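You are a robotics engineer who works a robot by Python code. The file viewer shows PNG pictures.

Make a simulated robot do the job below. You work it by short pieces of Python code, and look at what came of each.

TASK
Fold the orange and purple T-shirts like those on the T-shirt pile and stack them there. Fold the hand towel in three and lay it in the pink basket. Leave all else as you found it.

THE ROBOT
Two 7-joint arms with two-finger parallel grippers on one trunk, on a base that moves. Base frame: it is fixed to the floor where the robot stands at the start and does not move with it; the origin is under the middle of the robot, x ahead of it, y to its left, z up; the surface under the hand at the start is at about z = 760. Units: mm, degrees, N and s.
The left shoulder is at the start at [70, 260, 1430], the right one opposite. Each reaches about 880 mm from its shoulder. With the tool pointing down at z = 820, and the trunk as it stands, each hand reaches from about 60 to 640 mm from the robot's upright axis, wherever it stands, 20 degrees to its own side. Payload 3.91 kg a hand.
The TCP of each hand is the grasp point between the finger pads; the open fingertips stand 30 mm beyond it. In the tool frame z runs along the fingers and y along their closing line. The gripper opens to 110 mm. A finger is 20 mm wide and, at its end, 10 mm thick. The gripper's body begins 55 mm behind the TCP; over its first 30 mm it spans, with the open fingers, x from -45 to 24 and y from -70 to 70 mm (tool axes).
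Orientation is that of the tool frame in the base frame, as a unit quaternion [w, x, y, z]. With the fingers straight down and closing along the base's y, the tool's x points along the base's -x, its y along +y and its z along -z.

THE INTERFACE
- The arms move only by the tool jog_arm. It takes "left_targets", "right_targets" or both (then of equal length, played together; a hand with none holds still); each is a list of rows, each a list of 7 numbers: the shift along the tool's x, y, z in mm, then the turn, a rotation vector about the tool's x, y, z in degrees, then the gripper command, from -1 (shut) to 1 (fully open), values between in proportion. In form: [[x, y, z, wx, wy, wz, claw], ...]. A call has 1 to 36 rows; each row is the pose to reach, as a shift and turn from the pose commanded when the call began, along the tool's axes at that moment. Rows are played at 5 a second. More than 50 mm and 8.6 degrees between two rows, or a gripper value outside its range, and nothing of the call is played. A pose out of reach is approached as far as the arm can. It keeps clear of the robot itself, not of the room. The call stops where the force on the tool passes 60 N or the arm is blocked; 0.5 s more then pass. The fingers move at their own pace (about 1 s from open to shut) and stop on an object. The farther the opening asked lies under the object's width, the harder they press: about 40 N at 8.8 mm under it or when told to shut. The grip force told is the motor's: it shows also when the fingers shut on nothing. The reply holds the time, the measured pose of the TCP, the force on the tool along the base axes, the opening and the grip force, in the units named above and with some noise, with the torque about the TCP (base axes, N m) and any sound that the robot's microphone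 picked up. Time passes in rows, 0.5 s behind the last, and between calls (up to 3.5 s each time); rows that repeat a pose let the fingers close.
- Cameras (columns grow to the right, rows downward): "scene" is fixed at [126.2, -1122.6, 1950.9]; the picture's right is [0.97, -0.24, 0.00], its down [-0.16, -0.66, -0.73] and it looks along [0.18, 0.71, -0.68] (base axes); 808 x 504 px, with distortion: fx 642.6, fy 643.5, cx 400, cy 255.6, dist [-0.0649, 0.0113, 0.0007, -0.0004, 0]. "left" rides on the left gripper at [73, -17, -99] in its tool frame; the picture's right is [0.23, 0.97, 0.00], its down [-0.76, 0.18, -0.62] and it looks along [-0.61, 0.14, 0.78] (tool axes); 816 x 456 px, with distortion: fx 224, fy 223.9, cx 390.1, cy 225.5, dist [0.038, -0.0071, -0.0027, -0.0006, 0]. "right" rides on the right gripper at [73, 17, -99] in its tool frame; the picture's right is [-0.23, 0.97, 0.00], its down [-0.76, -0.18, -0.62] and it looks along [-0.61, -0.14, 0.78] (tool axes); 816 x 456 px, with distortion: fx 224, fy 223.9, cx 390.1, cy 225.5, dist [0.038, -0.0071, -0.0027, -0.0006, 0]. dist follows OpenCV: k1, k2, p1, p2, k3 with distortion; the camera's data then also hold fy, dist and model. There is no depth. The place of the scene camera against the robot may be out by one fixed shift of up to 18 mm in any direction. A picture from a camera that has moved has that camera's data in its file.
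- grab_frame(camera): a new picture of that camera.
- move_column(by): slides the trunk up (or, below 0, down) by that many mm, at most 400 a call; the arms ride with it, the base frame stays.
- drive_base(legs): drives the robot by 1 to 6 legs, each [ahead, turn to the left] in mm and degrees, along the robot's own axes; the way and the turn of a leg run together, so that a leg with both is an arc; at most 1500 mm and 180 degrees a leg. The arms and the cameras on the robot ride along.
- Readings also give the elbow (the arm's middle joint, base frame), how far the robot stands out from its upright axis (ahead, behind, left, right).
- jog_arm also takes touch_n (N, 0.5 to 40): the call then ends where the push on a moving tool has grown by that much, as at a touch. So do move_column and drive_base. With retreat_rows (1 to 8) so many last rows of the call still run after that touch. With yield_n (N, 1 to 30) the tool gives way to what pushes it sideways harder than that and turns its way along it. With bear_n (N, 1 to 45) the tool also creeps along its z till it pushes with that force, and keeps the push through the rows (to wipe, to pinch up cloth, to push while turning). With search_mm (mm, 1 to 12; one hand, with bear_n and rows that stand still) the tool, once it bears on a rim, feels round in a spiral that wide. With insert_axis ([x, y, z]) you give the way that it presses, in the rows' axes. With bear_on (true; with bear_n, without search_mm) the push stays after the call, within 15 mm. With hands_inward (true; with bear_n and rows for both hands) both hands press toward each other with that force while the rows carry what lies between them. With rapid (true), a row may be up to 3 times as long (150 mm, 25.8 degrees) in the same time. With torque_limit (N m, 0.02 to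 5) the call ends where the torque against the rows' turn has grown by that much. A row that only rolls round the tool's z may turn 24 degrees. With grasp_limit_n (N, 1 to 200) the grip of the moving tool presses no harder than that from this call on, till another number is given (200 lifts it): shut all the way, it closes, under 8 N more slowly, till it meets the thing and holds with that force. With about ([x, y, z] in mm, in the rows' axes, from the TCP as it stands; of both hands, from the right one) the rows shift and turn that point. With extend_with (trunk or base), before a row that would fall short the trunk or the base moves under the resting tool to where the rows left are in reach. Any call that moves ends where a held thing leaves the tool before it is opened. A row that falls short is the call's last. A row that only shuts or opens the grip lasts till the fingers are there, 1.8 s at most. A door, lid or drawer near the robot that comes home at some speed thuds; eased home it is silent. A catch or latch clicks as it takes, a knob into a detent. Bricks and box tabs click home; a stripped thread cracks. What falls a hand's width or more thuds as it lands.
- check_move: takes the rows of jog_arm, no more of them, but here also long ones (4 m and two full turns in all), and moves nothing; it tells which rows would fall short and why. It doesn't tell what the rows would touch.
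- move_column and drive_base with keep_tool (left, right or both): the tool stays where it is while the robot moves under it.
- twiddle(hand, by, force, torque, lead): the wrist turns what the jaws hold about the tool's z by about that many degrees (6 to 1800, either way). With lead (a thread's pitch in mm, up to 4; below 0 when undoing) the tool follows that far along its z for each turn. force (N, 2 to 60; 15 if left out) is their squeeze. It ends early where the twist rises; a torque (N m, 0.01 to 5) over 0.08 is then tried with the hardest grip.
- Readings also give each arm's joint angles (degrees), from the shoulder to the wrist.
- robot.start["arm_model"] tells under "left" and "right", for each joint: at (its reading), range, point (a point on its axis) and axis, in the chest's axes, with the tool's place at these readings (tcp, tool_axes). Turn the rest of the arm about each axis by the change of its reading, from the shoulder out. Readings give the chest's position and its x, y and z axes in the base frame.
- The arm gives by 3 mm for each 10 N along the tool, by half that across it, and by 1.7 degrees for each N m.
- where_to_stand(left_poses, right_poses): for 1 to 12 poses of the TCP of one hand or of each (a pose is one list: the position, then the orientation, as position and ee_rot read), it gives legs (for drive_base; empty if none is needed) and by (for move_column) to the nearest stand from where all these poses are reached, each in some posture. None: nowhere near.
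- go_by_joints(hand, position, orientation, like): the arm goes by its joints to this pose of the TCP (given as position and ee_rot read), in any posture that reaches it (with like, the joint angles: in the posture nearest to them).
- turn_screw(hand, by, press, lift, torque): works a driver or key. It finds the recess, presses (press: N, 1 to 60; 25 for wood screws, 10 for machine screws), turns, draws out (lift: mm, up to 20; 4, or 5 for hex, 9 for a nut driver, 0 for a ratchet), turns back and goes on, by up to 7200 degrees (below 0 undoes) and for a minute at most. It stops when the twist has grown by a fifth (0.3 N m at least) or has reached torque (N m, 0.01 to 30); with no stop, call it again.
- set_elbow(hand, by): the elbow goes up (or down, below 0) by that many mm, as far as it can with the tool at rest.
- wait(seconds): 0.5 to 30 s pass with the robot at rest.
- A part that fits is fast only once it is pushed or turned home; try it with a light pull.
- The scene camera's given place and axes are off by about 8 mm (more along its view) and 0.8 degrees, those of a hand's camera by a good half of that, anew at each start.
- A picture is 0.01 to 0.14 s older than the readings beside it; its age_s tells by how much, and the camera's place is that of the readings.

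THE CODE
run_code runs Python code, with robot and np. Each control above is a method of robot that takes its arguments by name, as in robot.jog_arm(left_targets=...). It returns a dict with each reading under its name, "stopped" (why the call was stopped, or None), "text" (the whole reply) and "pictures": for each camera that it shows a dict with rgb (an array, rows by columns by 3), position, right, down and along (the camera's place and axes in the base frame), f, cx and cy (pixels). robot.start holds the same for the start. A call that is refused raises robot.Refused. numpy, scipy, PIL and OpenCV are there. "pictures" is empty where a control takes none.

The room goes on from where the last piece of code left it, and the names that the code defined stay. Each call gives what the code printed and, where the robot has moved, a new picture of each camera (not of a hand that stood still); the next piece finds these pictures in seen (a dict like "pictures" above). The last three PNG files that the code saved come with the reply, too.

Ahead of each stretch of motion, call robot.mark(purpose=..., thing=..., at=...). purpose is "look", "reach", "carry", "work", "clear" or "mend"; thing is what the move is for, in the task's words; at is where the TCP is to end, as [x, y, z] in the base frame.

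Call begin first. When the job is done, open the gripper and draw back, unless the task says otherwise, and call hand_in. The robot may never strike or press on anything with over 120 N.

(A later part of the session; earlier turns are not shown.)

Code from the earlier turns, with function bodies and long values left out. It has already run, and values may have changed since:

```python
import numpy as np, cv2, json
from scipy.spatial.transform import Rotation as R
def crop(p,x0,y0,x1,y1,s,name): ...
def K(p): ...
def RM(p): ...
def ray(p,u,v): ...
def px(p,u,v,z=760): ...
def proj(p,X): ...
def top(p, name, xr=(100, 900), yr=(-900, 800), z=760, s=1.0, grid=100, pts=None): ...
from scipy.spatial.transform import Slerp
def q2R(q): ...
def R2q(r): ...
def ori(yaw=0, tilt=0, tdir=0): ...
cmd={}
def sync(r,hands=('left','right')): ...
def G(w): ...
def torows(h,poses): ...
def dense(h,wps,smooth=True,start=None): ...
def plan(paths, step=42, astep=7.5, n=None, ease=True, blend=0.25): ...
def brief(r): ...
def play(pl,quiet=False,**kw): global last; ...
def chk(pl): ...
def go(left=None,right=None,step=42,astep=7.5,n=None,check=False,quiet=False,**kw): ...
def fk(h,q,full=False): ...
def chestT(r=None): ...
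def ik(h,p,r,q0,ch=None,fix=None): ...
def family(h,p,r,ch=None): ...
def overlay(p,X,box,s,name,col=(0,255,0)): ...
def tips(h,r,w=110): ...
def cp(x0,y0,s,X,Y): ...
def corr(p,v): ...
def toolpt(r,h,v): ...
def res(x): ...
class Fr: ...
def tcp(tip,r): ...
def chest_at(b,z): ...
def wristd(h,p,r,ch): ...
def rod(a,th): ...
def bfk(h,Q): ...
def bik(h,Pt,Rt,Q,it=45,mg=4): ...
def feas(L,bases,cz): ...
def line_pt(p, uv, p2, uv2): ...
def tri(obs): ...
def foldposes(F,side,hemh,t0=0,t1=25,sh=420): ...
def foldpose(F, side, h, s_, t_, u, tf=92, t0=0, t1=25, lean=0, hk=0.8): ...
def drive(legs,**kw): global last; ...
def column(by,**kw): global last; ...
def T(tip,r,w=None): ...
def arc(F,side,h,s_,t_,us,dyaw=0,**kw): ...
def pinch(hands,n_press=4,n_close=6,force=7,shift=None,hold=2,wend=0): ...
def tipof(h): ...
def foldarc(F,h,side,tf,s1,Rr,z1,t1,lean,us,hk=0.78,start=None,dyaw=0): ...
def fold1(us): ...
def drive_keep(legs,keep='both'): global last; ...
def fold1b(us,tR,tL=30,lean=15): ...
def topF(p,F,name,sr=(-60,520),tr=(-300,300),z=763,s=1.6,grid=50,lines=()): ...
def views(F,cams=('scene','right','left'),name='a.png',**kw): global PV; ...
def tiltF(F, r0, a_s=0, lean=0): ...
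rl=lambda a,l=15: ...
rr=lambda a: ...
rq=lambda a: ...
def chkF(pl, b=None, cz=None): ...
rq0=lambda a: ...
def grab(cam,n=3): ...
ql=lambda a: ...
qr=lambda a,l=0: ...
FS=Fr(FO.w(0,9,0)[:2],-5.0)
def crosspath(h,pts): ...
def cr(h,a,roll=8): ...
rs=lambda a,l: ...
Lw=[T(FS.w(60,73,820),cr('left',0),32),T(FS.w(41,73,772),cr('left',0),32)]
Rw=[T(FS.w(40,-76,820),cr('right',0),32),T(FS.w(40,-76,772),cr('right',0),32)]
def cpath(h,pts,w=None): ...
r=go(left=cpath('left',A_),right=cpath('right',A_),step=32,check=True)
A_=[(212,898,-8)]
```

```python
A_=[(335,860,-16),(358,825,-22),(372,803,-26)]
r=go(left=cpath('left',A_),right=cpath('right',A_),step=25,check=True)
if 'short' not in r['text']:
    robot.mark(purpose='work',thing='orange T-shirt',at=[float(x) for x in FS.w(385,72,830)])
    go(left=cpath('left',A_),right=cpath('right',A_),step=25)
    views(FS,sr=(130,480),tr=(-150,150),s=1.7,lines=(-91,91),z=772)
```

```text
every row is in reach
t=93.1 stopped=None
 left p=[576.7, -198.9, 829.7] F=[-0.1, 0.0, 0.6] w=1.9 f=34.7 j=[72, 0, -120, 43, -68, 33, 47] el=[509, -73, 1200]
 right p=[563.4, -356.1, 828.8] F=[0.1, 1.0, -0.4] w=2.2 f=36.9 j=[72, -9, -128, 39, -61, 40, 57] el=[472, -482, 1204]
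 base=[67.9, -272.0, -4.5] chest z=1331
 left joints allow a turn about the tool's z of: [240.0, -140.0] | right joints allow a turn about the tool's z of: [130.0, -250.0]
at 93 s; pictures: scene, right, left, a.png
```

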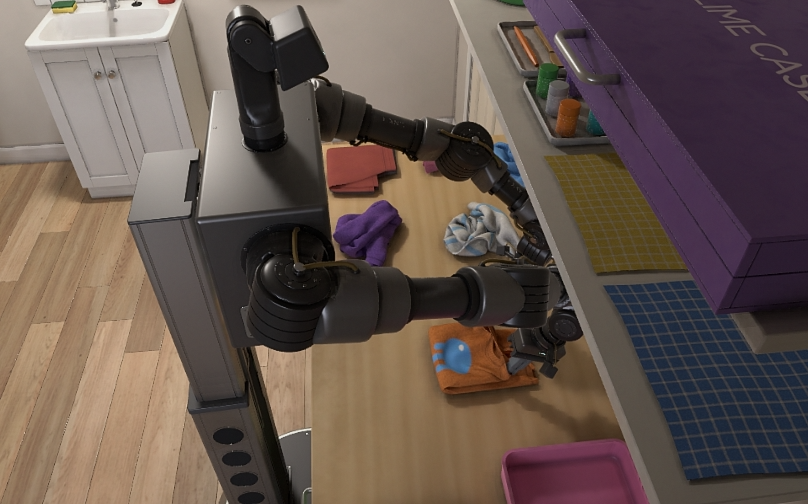

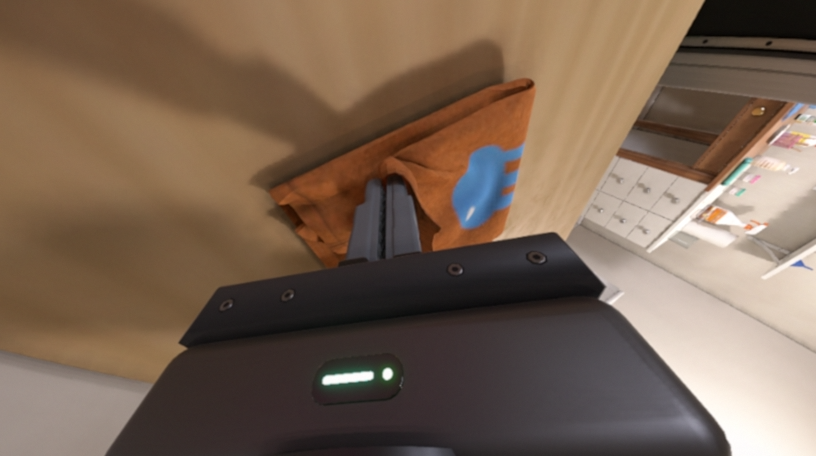

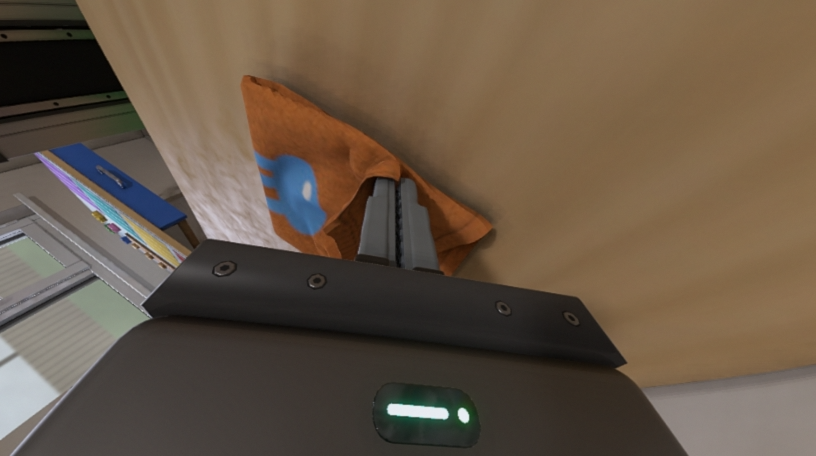

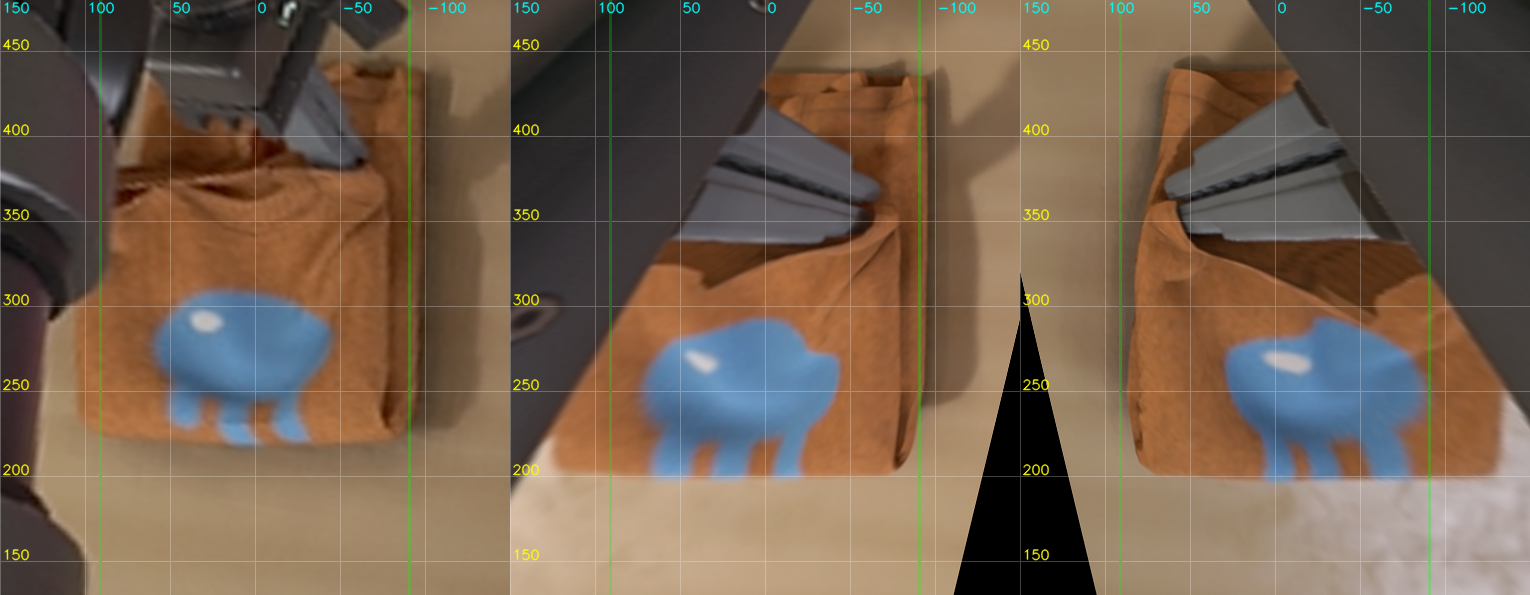

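```python
def cpath2(h,pts):
    sd=1 if h=='left' else -1
    return [T(FS.w(q[0],-4+sd*q[4],q[1]),cr(h,q[2],8),q[3]) for q in pts]
A_=[(385,793,-26,0,75),(388,791,-24,8,75),(396,792,-20,22,76),(420,800,-10,24,82),(425,835,0,24,95),(380,875,0,20,90)]
r=go(left=cpath2('left',A_),right=cpath2('right',A_),step=25,check=True)
if 'short' not in r['text']:
    robot.mark(purpose='clear',thing='orange T-shirt',at=[float(x) for x in FS.w(380,86,905)])
    go(left=cpath2('left',A_),right=cpath2('right',A_),step=25)
    views(FS,sr=(130,480),tr=(-150,150),s=1.7,lines=(-91,91),z=778)
```

```text
every row is in reach
t=95.3 stopped=None
 left p=[573.6, -185.6, 905.4] F=[0.0, -0.3, 0.1] w=19.8 f=0.0 j=[80, 21, -107, 94, -62, -9, 70] el=[523, 63, 1255]
 right p=[559.3, -375.1, 901.7] F=[-0.6, 0.2, 0.0] w=20.7 f=0.1 j=[81, 12, -111, 89, -60, -7, 77] el=[483, -618, 1260]
 base=[67.9, -272.0, -4.5] chest z=1330
 left joints allow a turn about the tool's z of: [250.0, -110.0] | right joints allow a turn about the tool's z of: [100.0, -260.0]
at 95 s; pictures: scene, right, left, a.png
```

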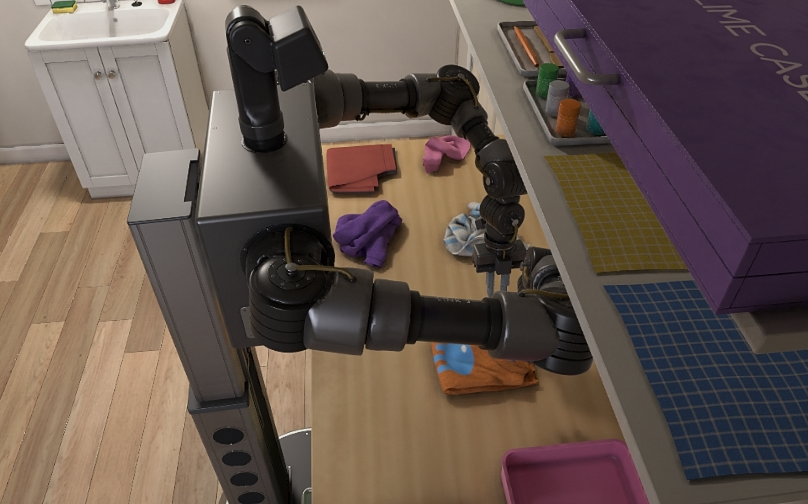

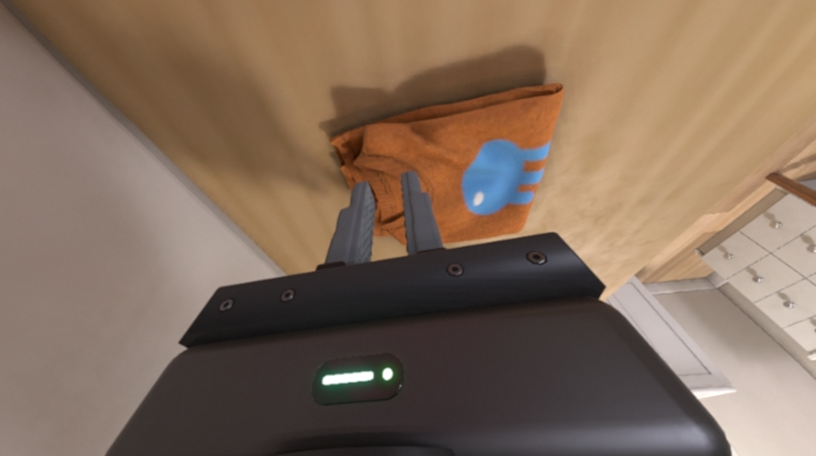

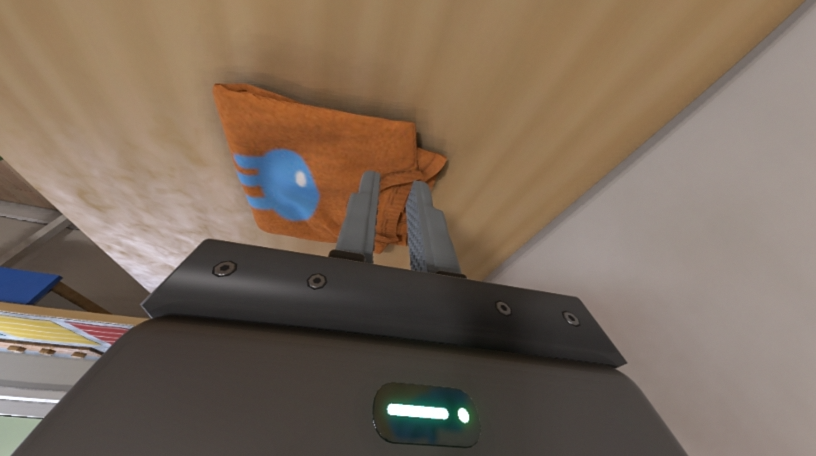

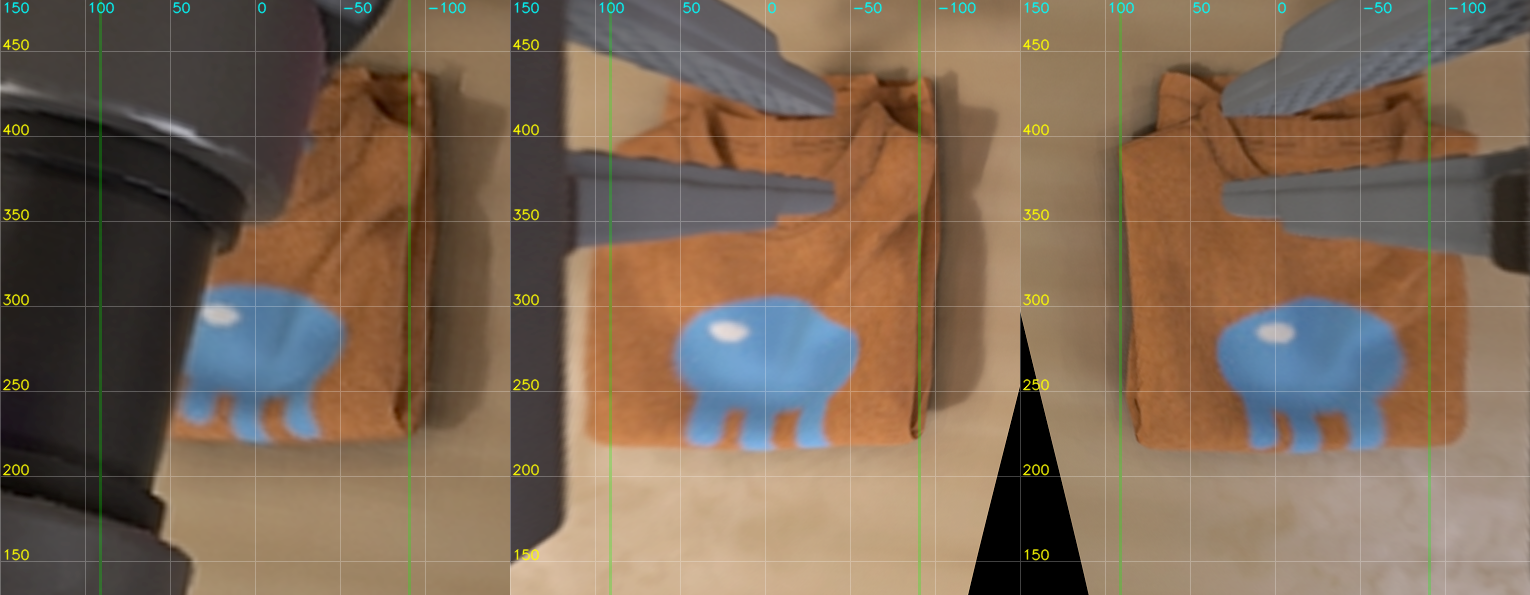

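```python
FP=Fr([123,-701],-6.0)
def pr(F,h,a,roll=8):
    sd=1 if h=='left' else -1
    return tiltF(F,ori(F.a-90*sd),-sd*roll,a)
def ppath(F,pts,t0=0,half=73,roll=8):
    return {h:[T(F.w(q[0],t0+sd*half,q[1]),pr(F,h,q[2],roll),q[3] if len(q)>3 else None) for q in pts] for h,sd in (('left',1),('right',-1))}
chkF(ppath(FS,[(300,850,5),(238,800,8),(238,763,8),(255,763,8),(280,860,25),(300,950,40),(280,1020,45)],-3))
LAY=[(225,1020,45),(200,980,42),(150,930,35),(90,870,25),(30,815,10),(15,805,8)]
for bx,by in ((68,-272),(-17,-265),(20,-268)):
    for hd in (-40,-50,-60,-70):
        print(bx,hd,end=' '); chkF(ppath(FP,LAY),[bx,by,hd])
```

```text
left hand would fall short: row 6, 7 (row 6: the arm would meet the other arm; short by 25.0 mm and 4.0 degrees; the last pose is in reach with the trunk moved by 50.0 mm; with extend_with the robot looks for a place from which the rows are in reach)
right hand would fall short: row 6, 7 (row 6: joint 2, 5 at its end (1 is at the shoulder); short by 4.0 mm and 1.0 degrees; the last pose is in reach with the trunk moved by 50.0 mm; with extend_with the robot looks for a place from which the rows are in reach)
68 -40 left hand would fall short: row 1, 2, 3, 4, 5, 6 (row 1: joint 2, 5 at its end (1 is at the shoulder); short by 75.0 mm and 15.0 degrees; no clear posture reaches the last pose from here; it does with the tool turned by [-28.0, 8.0, -6.0] degrees about the base axes; with extend_with the robot looks for a place from which the rows are in reach)
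68 -50 left hand would fall short: row 1, 2, 3, 4, 5, 6 (row 1: joint 2, 5 at its end (1 is at the shoulder); short by 42.0 mm and 12.0 degrees; no clear posture reaches the last pose from here; it does with the tool turned by [-9.0, 12.0, -2.0] degrees about the base axes; with extend_with the robot looks for a place from which the rows are in reach)
68 -60 left hand would fall short: row 1, 2, 3, 4, 5, 6 (row 1: joint 2, 5, 7 at its end (1 is at the shoulder); short by 19.0 mm and 8.0 degrees; another posture of the arm reaches the last pose; with extend_with the robot looks for a place from which the rows are in reach)
68 -70 left hand would fall short: row 1, 2, 3, 4, 5, 6 (row 1: joint 5, 7 at its end (1 is at the shoulder); short by 35.0 mm and 18.0 degrees; another posture of the arm reaches the last pose; with extend_with the robot looks for a place from which the rows are in reach)
-17 -40 left hand would fall short: row 1, 2, 3, 4, 5, 6 (row 1: joint 2, 5 at its end (1 is at the shoulder); short by 29.0 mm and 7.0 degrees; no clear posture reaches the last pose from here; it does with the tool turned by [-7.0, 13.0, -2.0] degrees about the base axes; with extend_with the robot looks for a place from which the rows are in reach)
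-17 -50 left hand would fall short: row 1, 2, 3, 4 (row 1: joint 2, 5 at its end (1 is at the shoulder); short by 4.0 mm and 2.0 degrees; another posture of the arm reaches the last pose; with extend_with the robot looks for a place from which the rows are in reach)
-17 -60 left hand would fall short: row 2, 3 (row 2: joint 5, 7 at its end (1 is at the shoulder); short by 22.0 mm and 1.0 degrees; another posture of the arm reaches the last pose; with extend_with the robot looks for a place from which the rows are in reach)
-17 -70 left hand would fall short: row 1, 2, 3, 4, 5 (row 1: joint 5, 7 at its end (1 is at the shoulder); short by 24.0 mm and 12.0 degrees; another posture of the arm reaches the last pose; with extend_with the robot looks for a place from which the rows are in reach)
20 -40 left hand would fall short: row 1, 2, 3, 4, 5, 6 (row 1: joint 2, 5 at its end (1 is at the shoulder); short by 49.0 mm and 11.0 degrees; no clear posture reaches the last pose from here; it does with the tool turned by [-14.0, 4.0, -3.0] degrees about the base axes; with extend_with the robot looks for a place from which the rows are in reach)
20 -50 left hand would fall short: row 1, 2, 3, 4, 5, 6 (row 1: joint 2, 5 at its end (1 is at the shoulder); short by 19.0 mm and 7.0 degrees; the last pose is in reach with the trunk moved by -300.0 mm; with extend_with the robot looks for a place from which the rows are in reach)
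20 -60 left hand would fall short: row 1, 2, 3, 4 (row 1: joint 5, 7 at its end (1 is at the shoulder); short by 10.0 mm and 5.0 degrees; another posture of the arm reaches the last pose; with extend_with the robot looks for a place from which the rows are in reach)
20 -70 left hand would fall short: row 1, 2, 3, 4, 5 (row 1: joint 5, 7 at its end (1 is at the shoulder); short by 29.0 mm and 16.0 degrees; another posture of the arm reaches the last pose; with extend_with the robot looks for a place from which the rows are in reach)
at 95 s; pictures: scene
```

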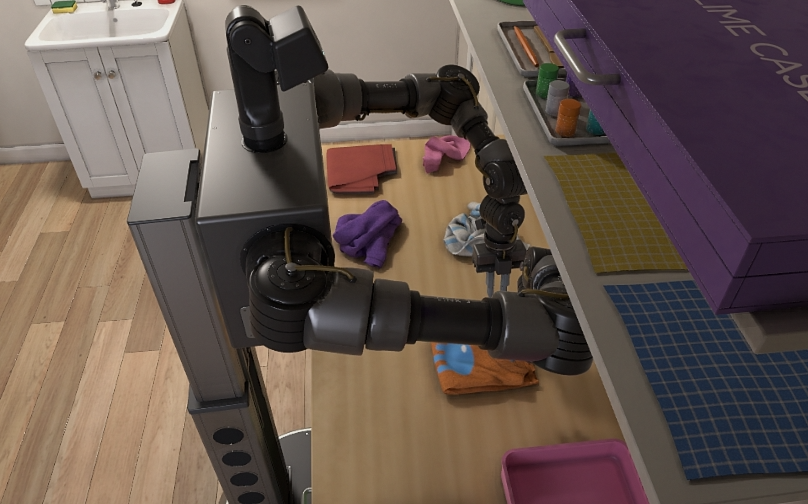

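```python
import io,contextlib,re
def ok(pl,b=None,cz=None):
    with contextlib.redirect_stdout(io.StringIO()): r=chkF(pl,b,cz)
    t=r['text']
    return 'ok' if 'short' not in t else ' '.join(m[0][0].upper()+':'+m[1].replace(' ','') for m in re.findall(r'(left|right) hand would fall short: row ([\d, ]+)',t))
LAY=[(225,1015,35),(200,980,32),(150,930,28),(90,870,20),(30,815,10),(15,805,8)]
for cz in (1330,1400):
  print('lift',ok(ppath(FS,[(300,850,5),(238,800,8),(238,763,8),(255,763,8),(280,860,20),(310,950,30),(320,1015,35)],-3),None,cz))
  for bx,by in ((-100,-270),(-200,-270),(-100,-380),(-200,-380),(-100,-480),(-200,-480)):
    print(cz,bx,by,[(hd,ok(ppath(FP,LAY),[bx,by,hd],cz)) for hd in (-25,-35,-45,-55)])
```

```text
lift ok
1330 -100 -270 [(-25, 'L:1,2,3,4,5,6'), (-35, 'L:5,6'), (-45, 'ok'), (-55, 'ok')]
1330 -200 -270 [(-25, 'L:4,5,6'), (-35, 'ok'), (-45, 'ok'), (-55, 'ok')]
1330 -100 -380 [(-25, 'ok'), (-35, 'ok'), (-45, 'ok'), (-55, 'L:2,3,4')]
1330 -200 -380 [(-25, 'ok'), (-35, 'ok'), (-45, 'ok'), (-55, 'ok')]
1330 -100 -480 [(-25, 'ok'), (-35, 'ok'), (-45, 'L:1,2,3,4,5,6'), (-55, 'L:1,2,3,4,5,6')]
1330 -200 -480 [(-25, 'ok'), (-35, 'ok'), (-45, 'ok'), (-55, 'ok')]
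lift ok
1400 -100 -270 [(-25, 'L:1,2,3,4,5,6'), (-35, 'L:4,5,6'), (-45, 'ok'), (-55, 'ok')]
1400 -200 -270 [(-25, 'L:3,4,5,6'), (-35, 'ok'), (-45, 'ok'), (-55, 'R:1,2,3,5,6')]
1400 -100 -380 [(-25, 'ok'), (-35, 'ok'), (-45, 'ok'), (-55, 'ok')]
1400 -200 -380 [(-25, 'ok'), (-35, 'ok'), (-45, 'ok'), (-55, 'ok')]
1400 -100 -480 [(-25, 'ok'), (-35, 'ok'), (-45, 'L:1,2,3,4'), (-55, 'L:1,2,3,4,5')]
1400 -200 -480 [(-25, 'ok'), (-35, 'ok'), (-45, 'ok'), (-55, 'ok')]
at 95 s; pictures: scene
```

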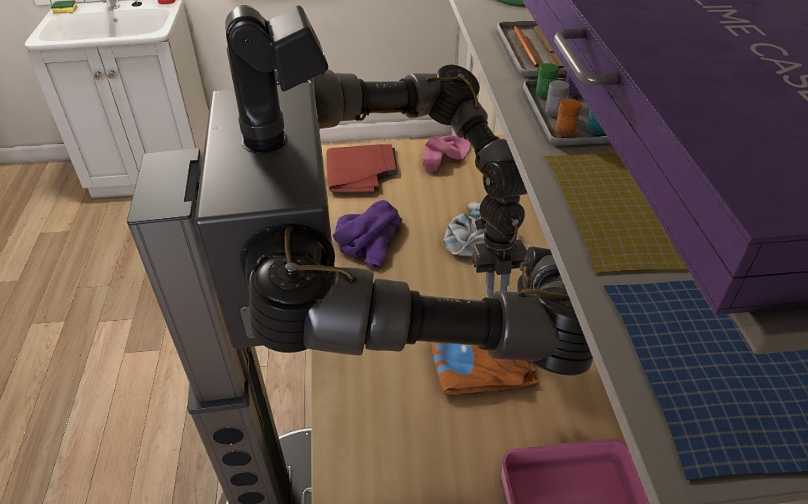

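```python
robot.mark(purpose='reach',thing='orange T-shirt',at=[float(x) for x in FS.w(236,70,795)])
drive([[-130,0]])
pl=ppath(FS,[(235,830,8,42)],-3)
go(left=pl['left'],right=pl['right'])
views(FS,sr=(130,480),tr=(-150,150),s=1.7,lines=(-91,91),z=778)
```

```text
t=96.6 stopped=None
 left p=[448.4, -176.6, 903.9] F=[-0.5, -0.9, 0.2] w=19.8 f=0.0 j=[80, 21, -107, 94, -62, -8, 70] el=[392, 74, 1254]
 right p=[432.9, -364.1, 901.9] F=[-0.5, -0.5, 0.1] w=20.7 f=0.0 j=[81, 12, -111, 89, -60, -7, 77] el=[352, -604, 1258]
 base=[-59.0, -262.0, -4.7] chest z=1330
t=97.5 stopped=None
 left p=[422.5, -190.6, 864.2] F=[0.8, -0.7, 0.1] w=41.9 f=0.1 j=[74, 20, -110, 98, -56, -24, 72] el=[384, 67, 1219]
 right p=[410.9, -343.9, 860.6] F=[0.7, 0.1, 0.1] w=41.8 f=0.1 j=[76, 9, -113, 92, -55, -22, 79] el=[350, -588, 1224]
 base=[-59.0, -262.0, -4.7] chest z=1330
 left joints allow a turn about the tool's z of: [260.0, -110.0] | right joints allow a turn about the tool's z of: [110.0, -270.0]
at 98 s; pictures: scene, right, left, a.png
```

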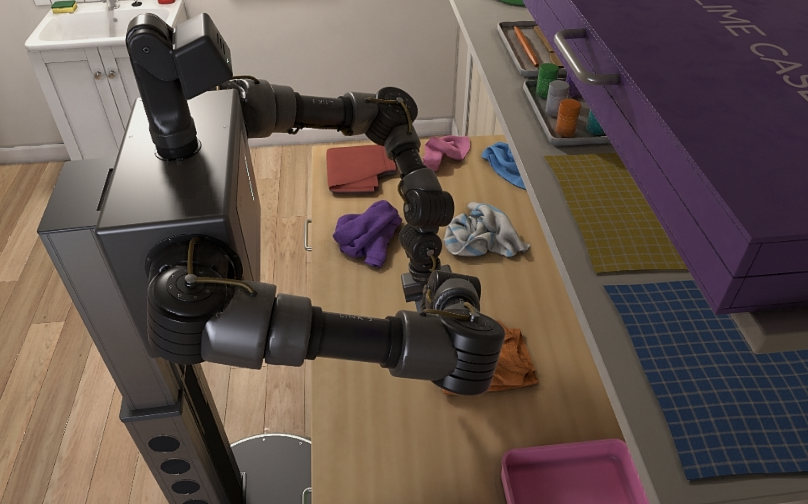

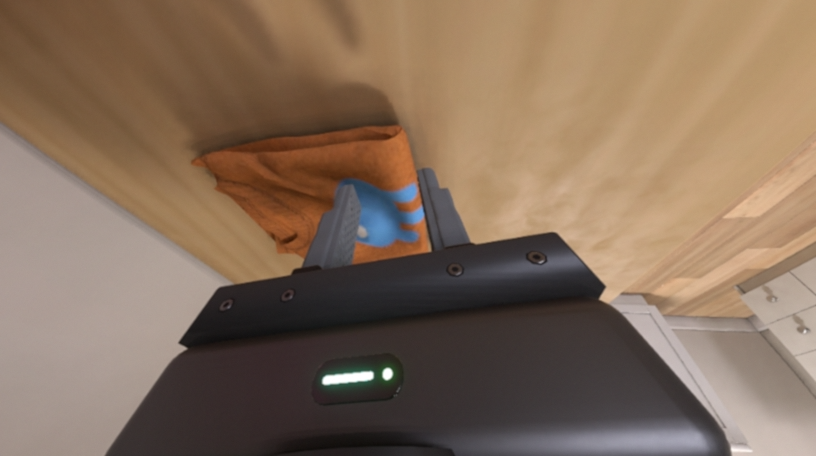

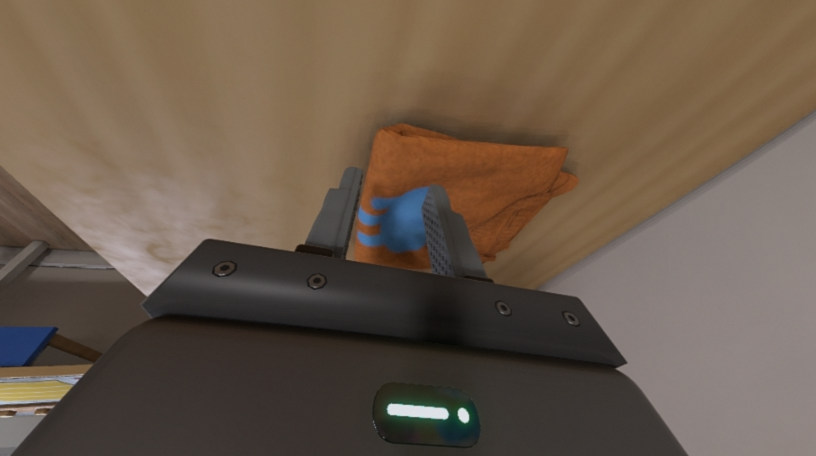

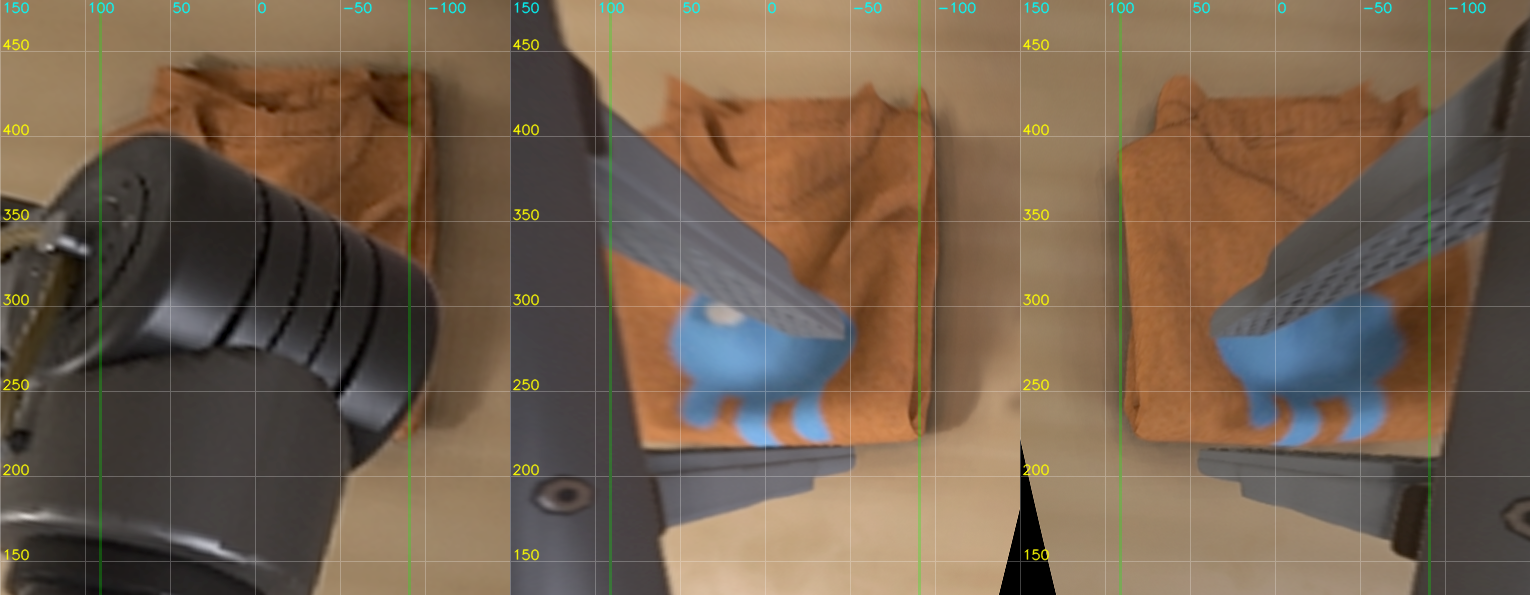

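```python
pl=ppath(FS,[(238,773,8,42)],-4,70,10)
r=go(left=pl['left'],right=pl['right'],step=30,check=True)
if 'short' not in r['text']:
    robot.mark(purpose='reach',thing='orange T-shirt',at=[float(x) for x in pl['left'][-1][0]])
    go(left=pl['left'],right=pl['right'],step=30,quiet=True)
    e=np.r_[FS.es,0]*12
    pinch(['left','right'],n_press=4,n_close=6,shift={'left':e,'right':e})
    print(FS.l(tipof('left')),FS.l(tipof('right')),tipof('left')[2],tipof('right')[2])
```

```text
every row is in reach
t=101.5 stopped=None
 left p=[441.0, -194.1, 798.8] F=[-1.6, 0.0, 7.4] w=8.0 f=32.1 j=[67, 18, -112, 84, -45, -21, 59] el=[372, 58, 1178]
 right p=[426.9, -341.5, 796.9] F=[-2.3, 0.8, 6.9] w=7.7 f=36.3 j=[69, 8, -116, 79, -45, -19, 68] el=[334, -579, 1185]
 base=[-59.1, -262.0, -4.7] chest z=1329
 left joints allow a turn about the tool's z of: [250.0, -230.0] | right joints allow a turn about the tool's z of: [210.0, -260.0]
[250.74047923  65.50857397] [249.54089047 -72.14052984] 769.5432898502862 767.6432898502862
at 102 s; pictures: scene, right, left
```

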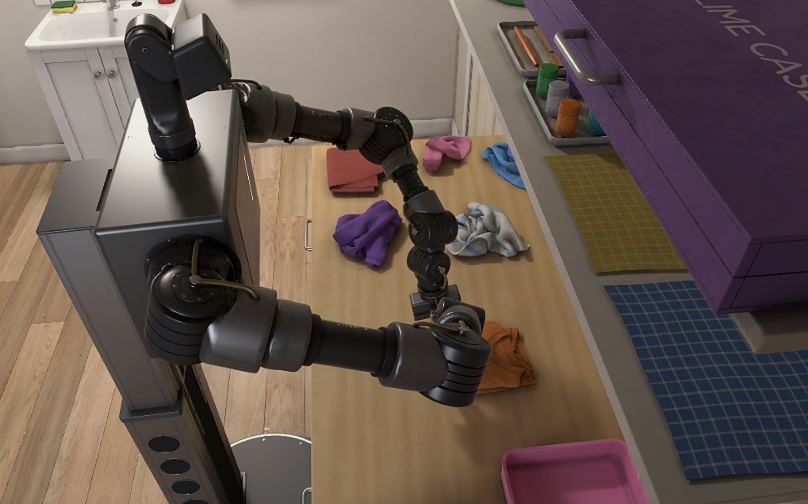

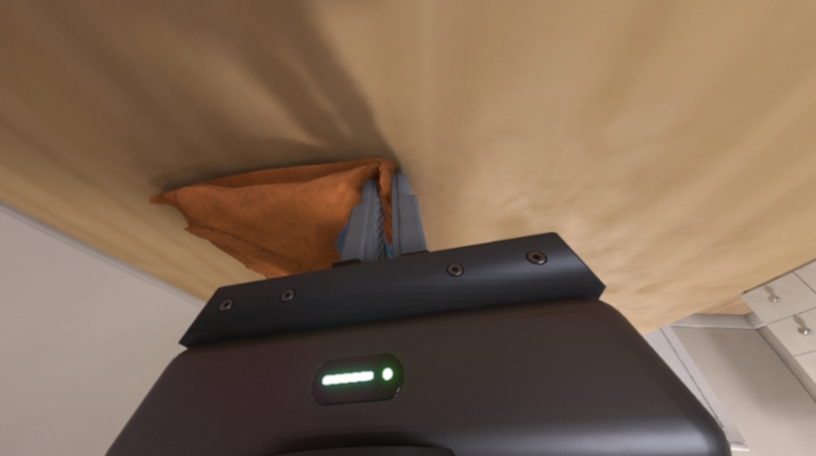

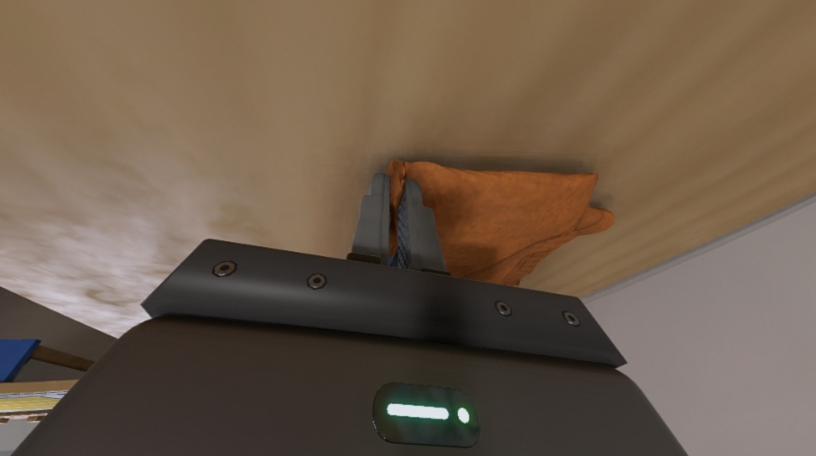

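```python
pl=ppath(FS,[(255,800,10),(275,870,20),(300,950,30),(305,1008,35)],-4,70,10)
r=go(left=pl['left'],right=pl['right'],step=32,check=True)
if 'short' not in r['text']:
    robot.mark(purpose='carry',thing='orange T-shirt',at=[float(x) for x in FP.w(15,70,835)])
    go(left=pl['left'],right=pl['right'],step=32)
    pSn=grab('scene'); crop(pSn,380,230,580,420,5,'a.png')
```

```text
every row is in reach
t=104.1 stopped=None
 left p=[484.5, -196.3, 1028.6] F=[0.7, -0.2, 0.3] w=7.6 f=31.2 j=[90, 24, -106, 118, -63, -43, 84] el=[398, 91, 1317]
 right p=[468.7, -348.6, 1028.6] F=[0.5, 0.4, 0.3] w=7.5 f=35.6 j=[92, 11, -110, 112, -67, -41, 96] el=[362, -600, 1336]
 base=[-59.0, -262.0, -4.7] chest z=1331
 left joints allow a turn about the tool's z of: [260.0, -90.0] | right joints allow a turn about the tool's z of: [80.0, -280.0]
at 104 s; pictures: scene, right, left, a.png
```

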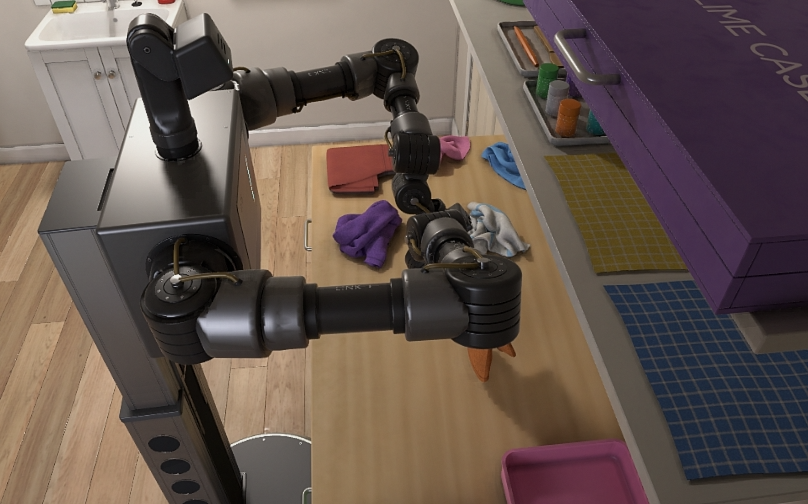

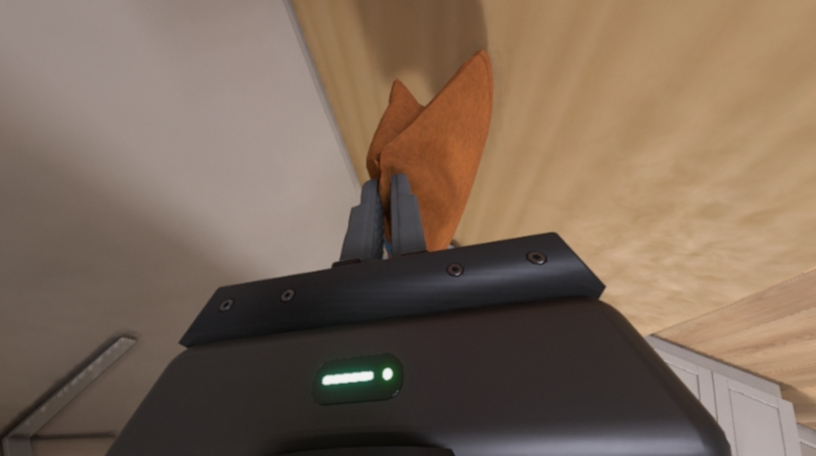

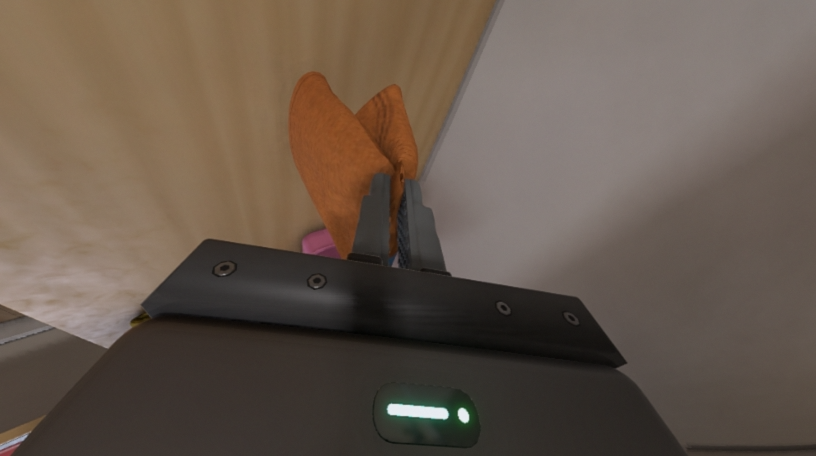

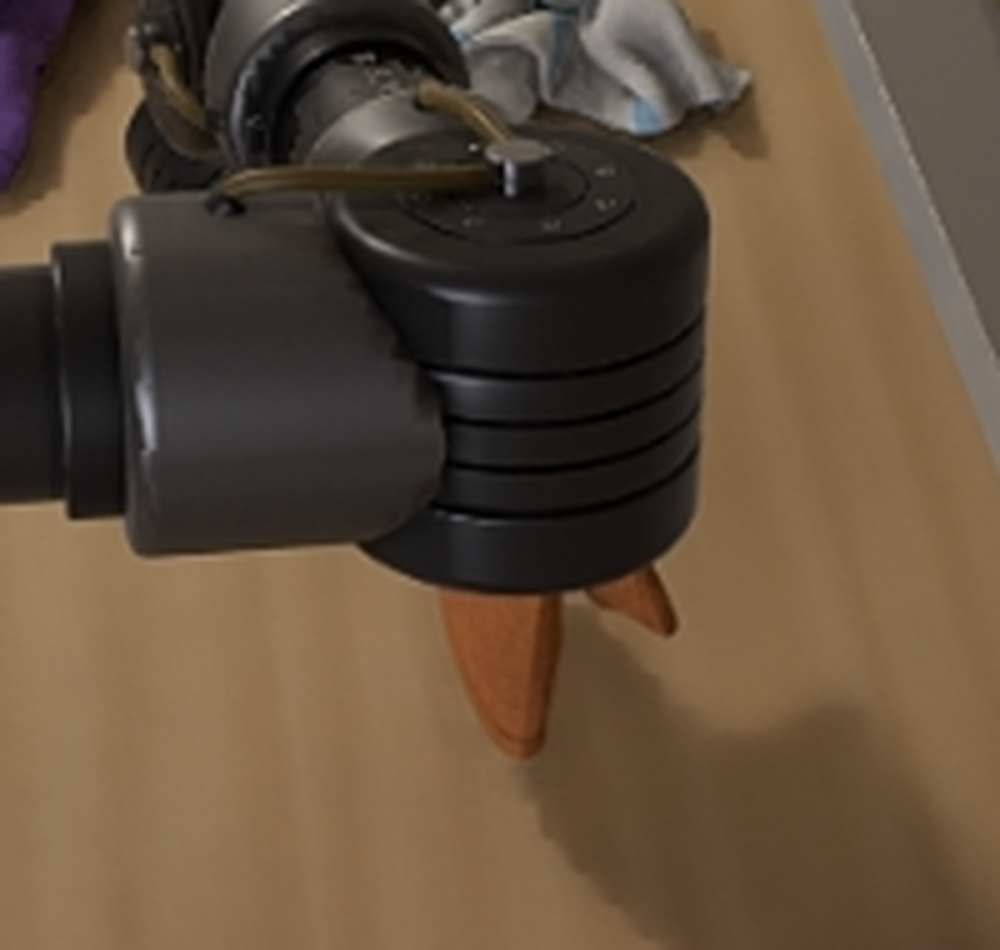

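```python
pL=grab('left'); pR=grab('right')
for o in ([(pSn,(484.5,381)),(pR,(486,50))],[(pSn,(515,356.5)),(pR,(396,80))]):
    X,e=tri(o); print(FS.l(X),X[2],e)
crop(pR,340,30,520,260,4,'a.png'); crop(pL,270,50,450,280,4,'b.png')
```

```text
[313.91134932 -84.35284653] 787.3498986450394 [1.8107901335031356, 4.1953024083658885]
[374.92561153 -89.68707239] 869.1541951768735 [0.4982839858728031, 1.1679959657171188]
at 108 s; pictures: a.png, b.png
```

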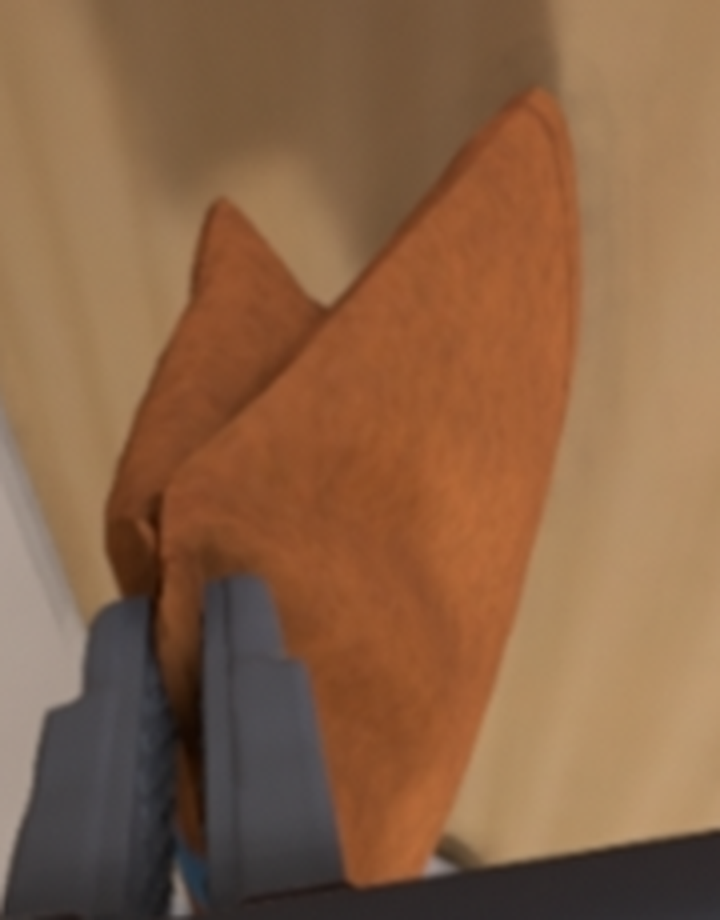

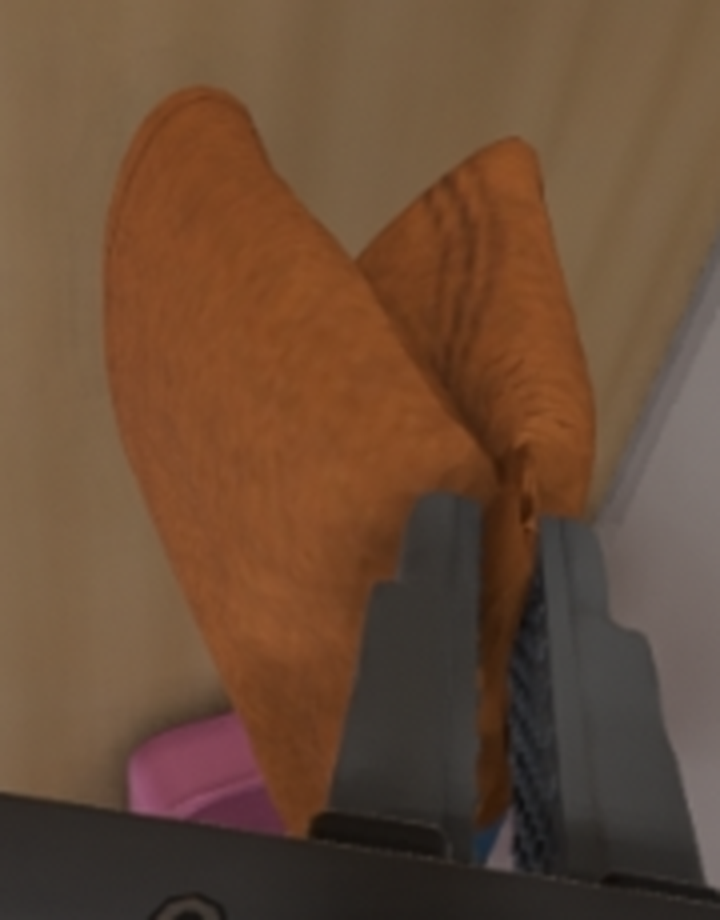

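```python
robot.mark(purpose='carry',thing='orange T-shirt',at=[float(x) for x in FP.w(15,70,835)])
drive([[-120,0]]); column(45); drive([[0,-41]])
print(FP.l(tipof('left')),FP.l(tipof('right')),tipof('left')[2])
views(FP,cams=('right','left'),sr=(-80,400),tr=(-200,200),s=1.7,lines=(-87,87),z=797)
```

```text
t=110.2 stopped=None
 left p=[366.9, -186.6, 1026.9] F=[0.6, -0.4, 0.1] w=7.6 f=31.2 j=[90, 24, -106, 118, -63, -43, 84] el=[282, 98, 1318]
 right p=[351.8, -339.2, 1027.5] F=[0.0, 0.5, -0.5] w=7.5 f=35.6 j=[93, 11, -110, 112, -67, -41, 96] el=[245, -590, 1339]
 base=[-175.5, -250.9, -4.7] chest z=1330
t=111.4 stopped=None
 left p=[367.0, -186.9, 1070.8] F=[-0.7, -0.1, 0.3] w=7.6 f=31.4 j=[89, 24, -107, 117, -63, -43, 83] el=[278, 96, 1364]
 right p=[349.2, -338.9, 1073.0] F=[0.0, 0.2, -0.3] w=7.5 f=35.8 j=[92, 11, -110, 112, -67, -41, 96] el=[244, -591, 1381]
 base=[-175.5, -250.9, -4.7] chest z=1377
t=113.8 stopped=None
 left p=[278.9, -555.5, 1072.4] F=[-0.3, 0.0, 0.0] w=7.3 f=30.7 j=[89, 24, -106, 117, -63, -43, 83] el=[398, -288, 1366]
 right p=[168.5, -660.3, 1074.4] F=[0.1, 0.2, 0.1] w=7.3 f=35.3 j=[92, 10, -110, 112, -67, -41, 96] el=[-75, -782, 1381]
 base=[-175.6, -255.7, -45.1] chest z=1378
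[149.51167643 145.9604217 ] [57.29538096 38.20259683] 1048.3117143971754
at 114 s; pictures: scene, right, left, a.png
```

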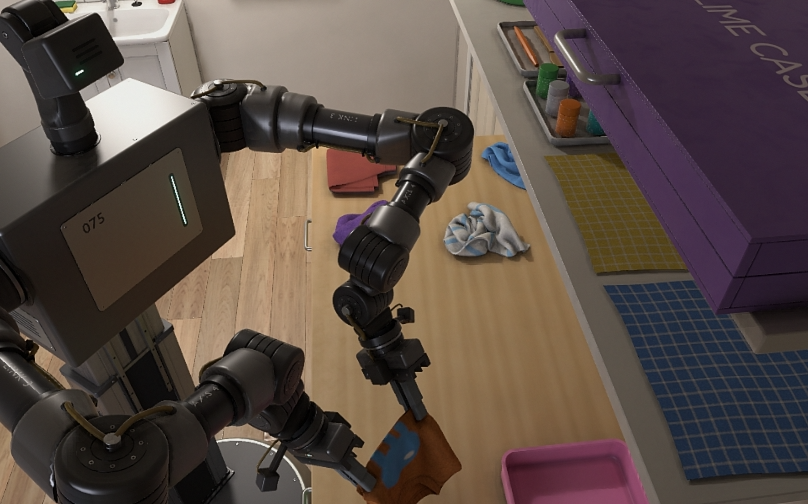

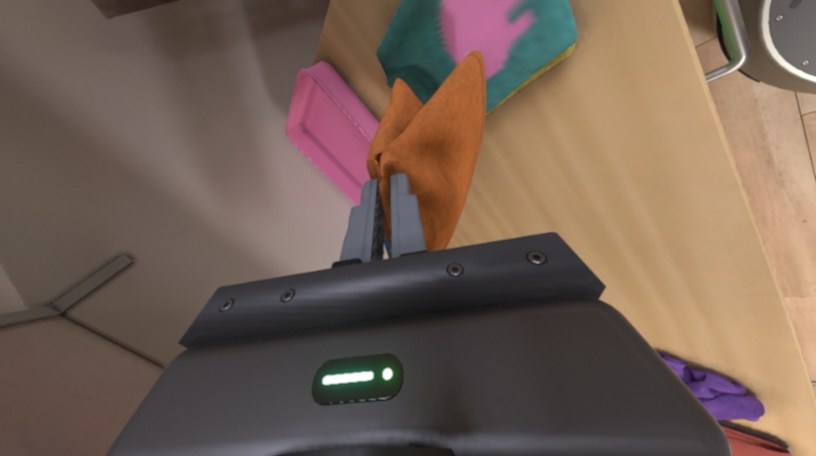

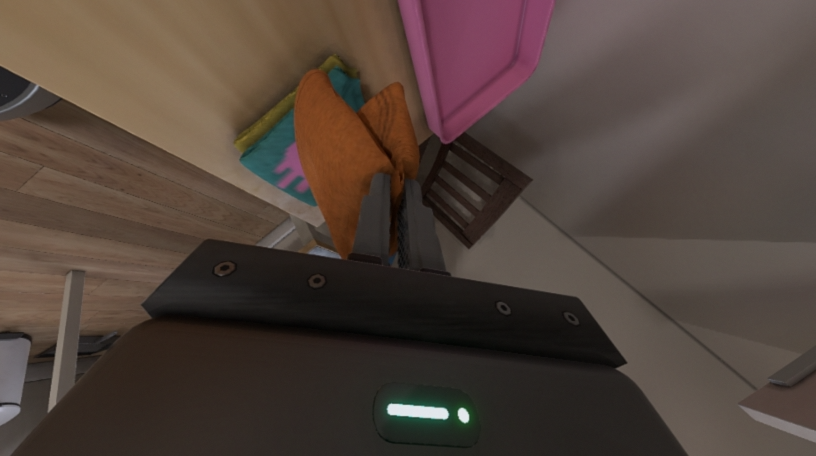

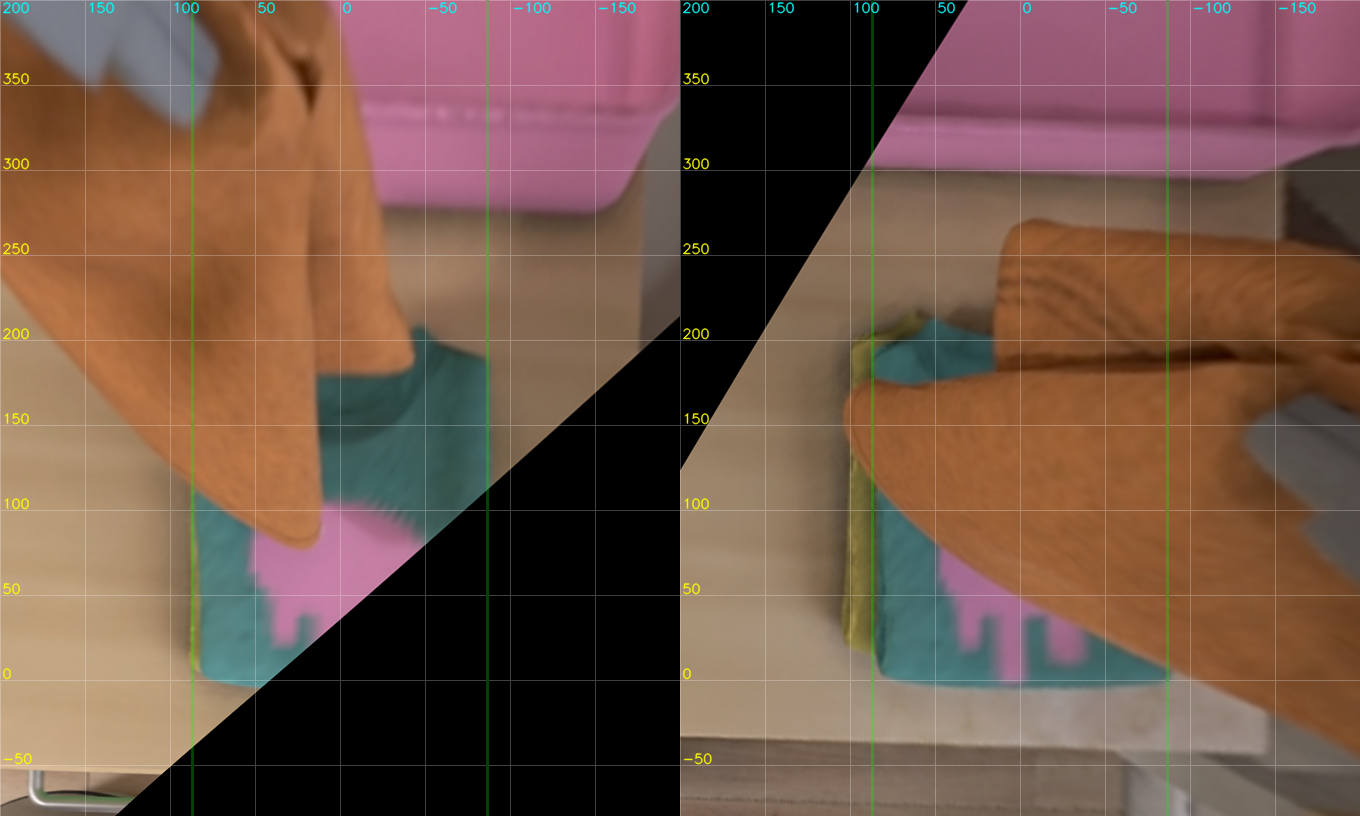

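```python
def pairpath(F1,s1,t1,z1,a1,n=4,half=70,roll=10):
    # move the two-hand frame rigidly from where it is to (F1,s1,t1)
    a=tipof('left'); b=tipof('right'); m0=(a+b)/2; d=a-b; h0=np.degrees(np.arctan2(-d[0],d[1])); m1=F1.w(s1,t1,z1); hf0=np.linalg.norm(d)/2
    out={'left':[],'right':[]}
    for h,sd in (('left',1),('right',-1)):
        sl=Slerp([0,1],R.concatenate([cmd[h][1],pr(F1,h,a1,roll)]))
        for u in np.linspace(0,1,n+1)[1:]:
            m=m0+(m1-m0)*u; F=Fr(m[:2],h0+(F1.a-h0)*u)
            out[h].append(T(F.w(0,sd*(hf0+(half-hf0)*u),m[2]),sl(u)))
    return out
pl=pairpath(FP,215,1,1040,35)
r=go(left=pl['left'],right=pl['right'],step=30,astep=5,check=True)
if 'short' not in r['text']:
    go(left=pl['left'],right=pl['right'],step=30,astep=5)
    views(FP,cams=('right','left'),sr=(-80,400),tr=(-200,200),s=1.7,lines=(-87,87),z=797)
```

```text
every row is in reach
t=117.7 stopped=None
 left p=[326.2, -645.9, 1065.1] F=[-0.3, -0.4, 0.4] w=7.2 f=30.4 j=[94, -1, -116, 80, -74, -27, 120] el=[299, -413, 1390]
 right p=[310.1, -797.8, 1064.2] F=[-0.1, 0.6, -0.2] w=7.2 f=34.7 j=[88, 9, -113, 55, -32, 14, 14] el=[-68, -777, 1353]
 base=[-175.6, -255.7, -45.0] chest z=1377
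 left joints allow a turn about the tool's z of: [300.0, -50.0] | right joints allow a turn about the tool's z of: [280.0, -210.0]
at 118 s; pictures: scene, right, left, a.png
```

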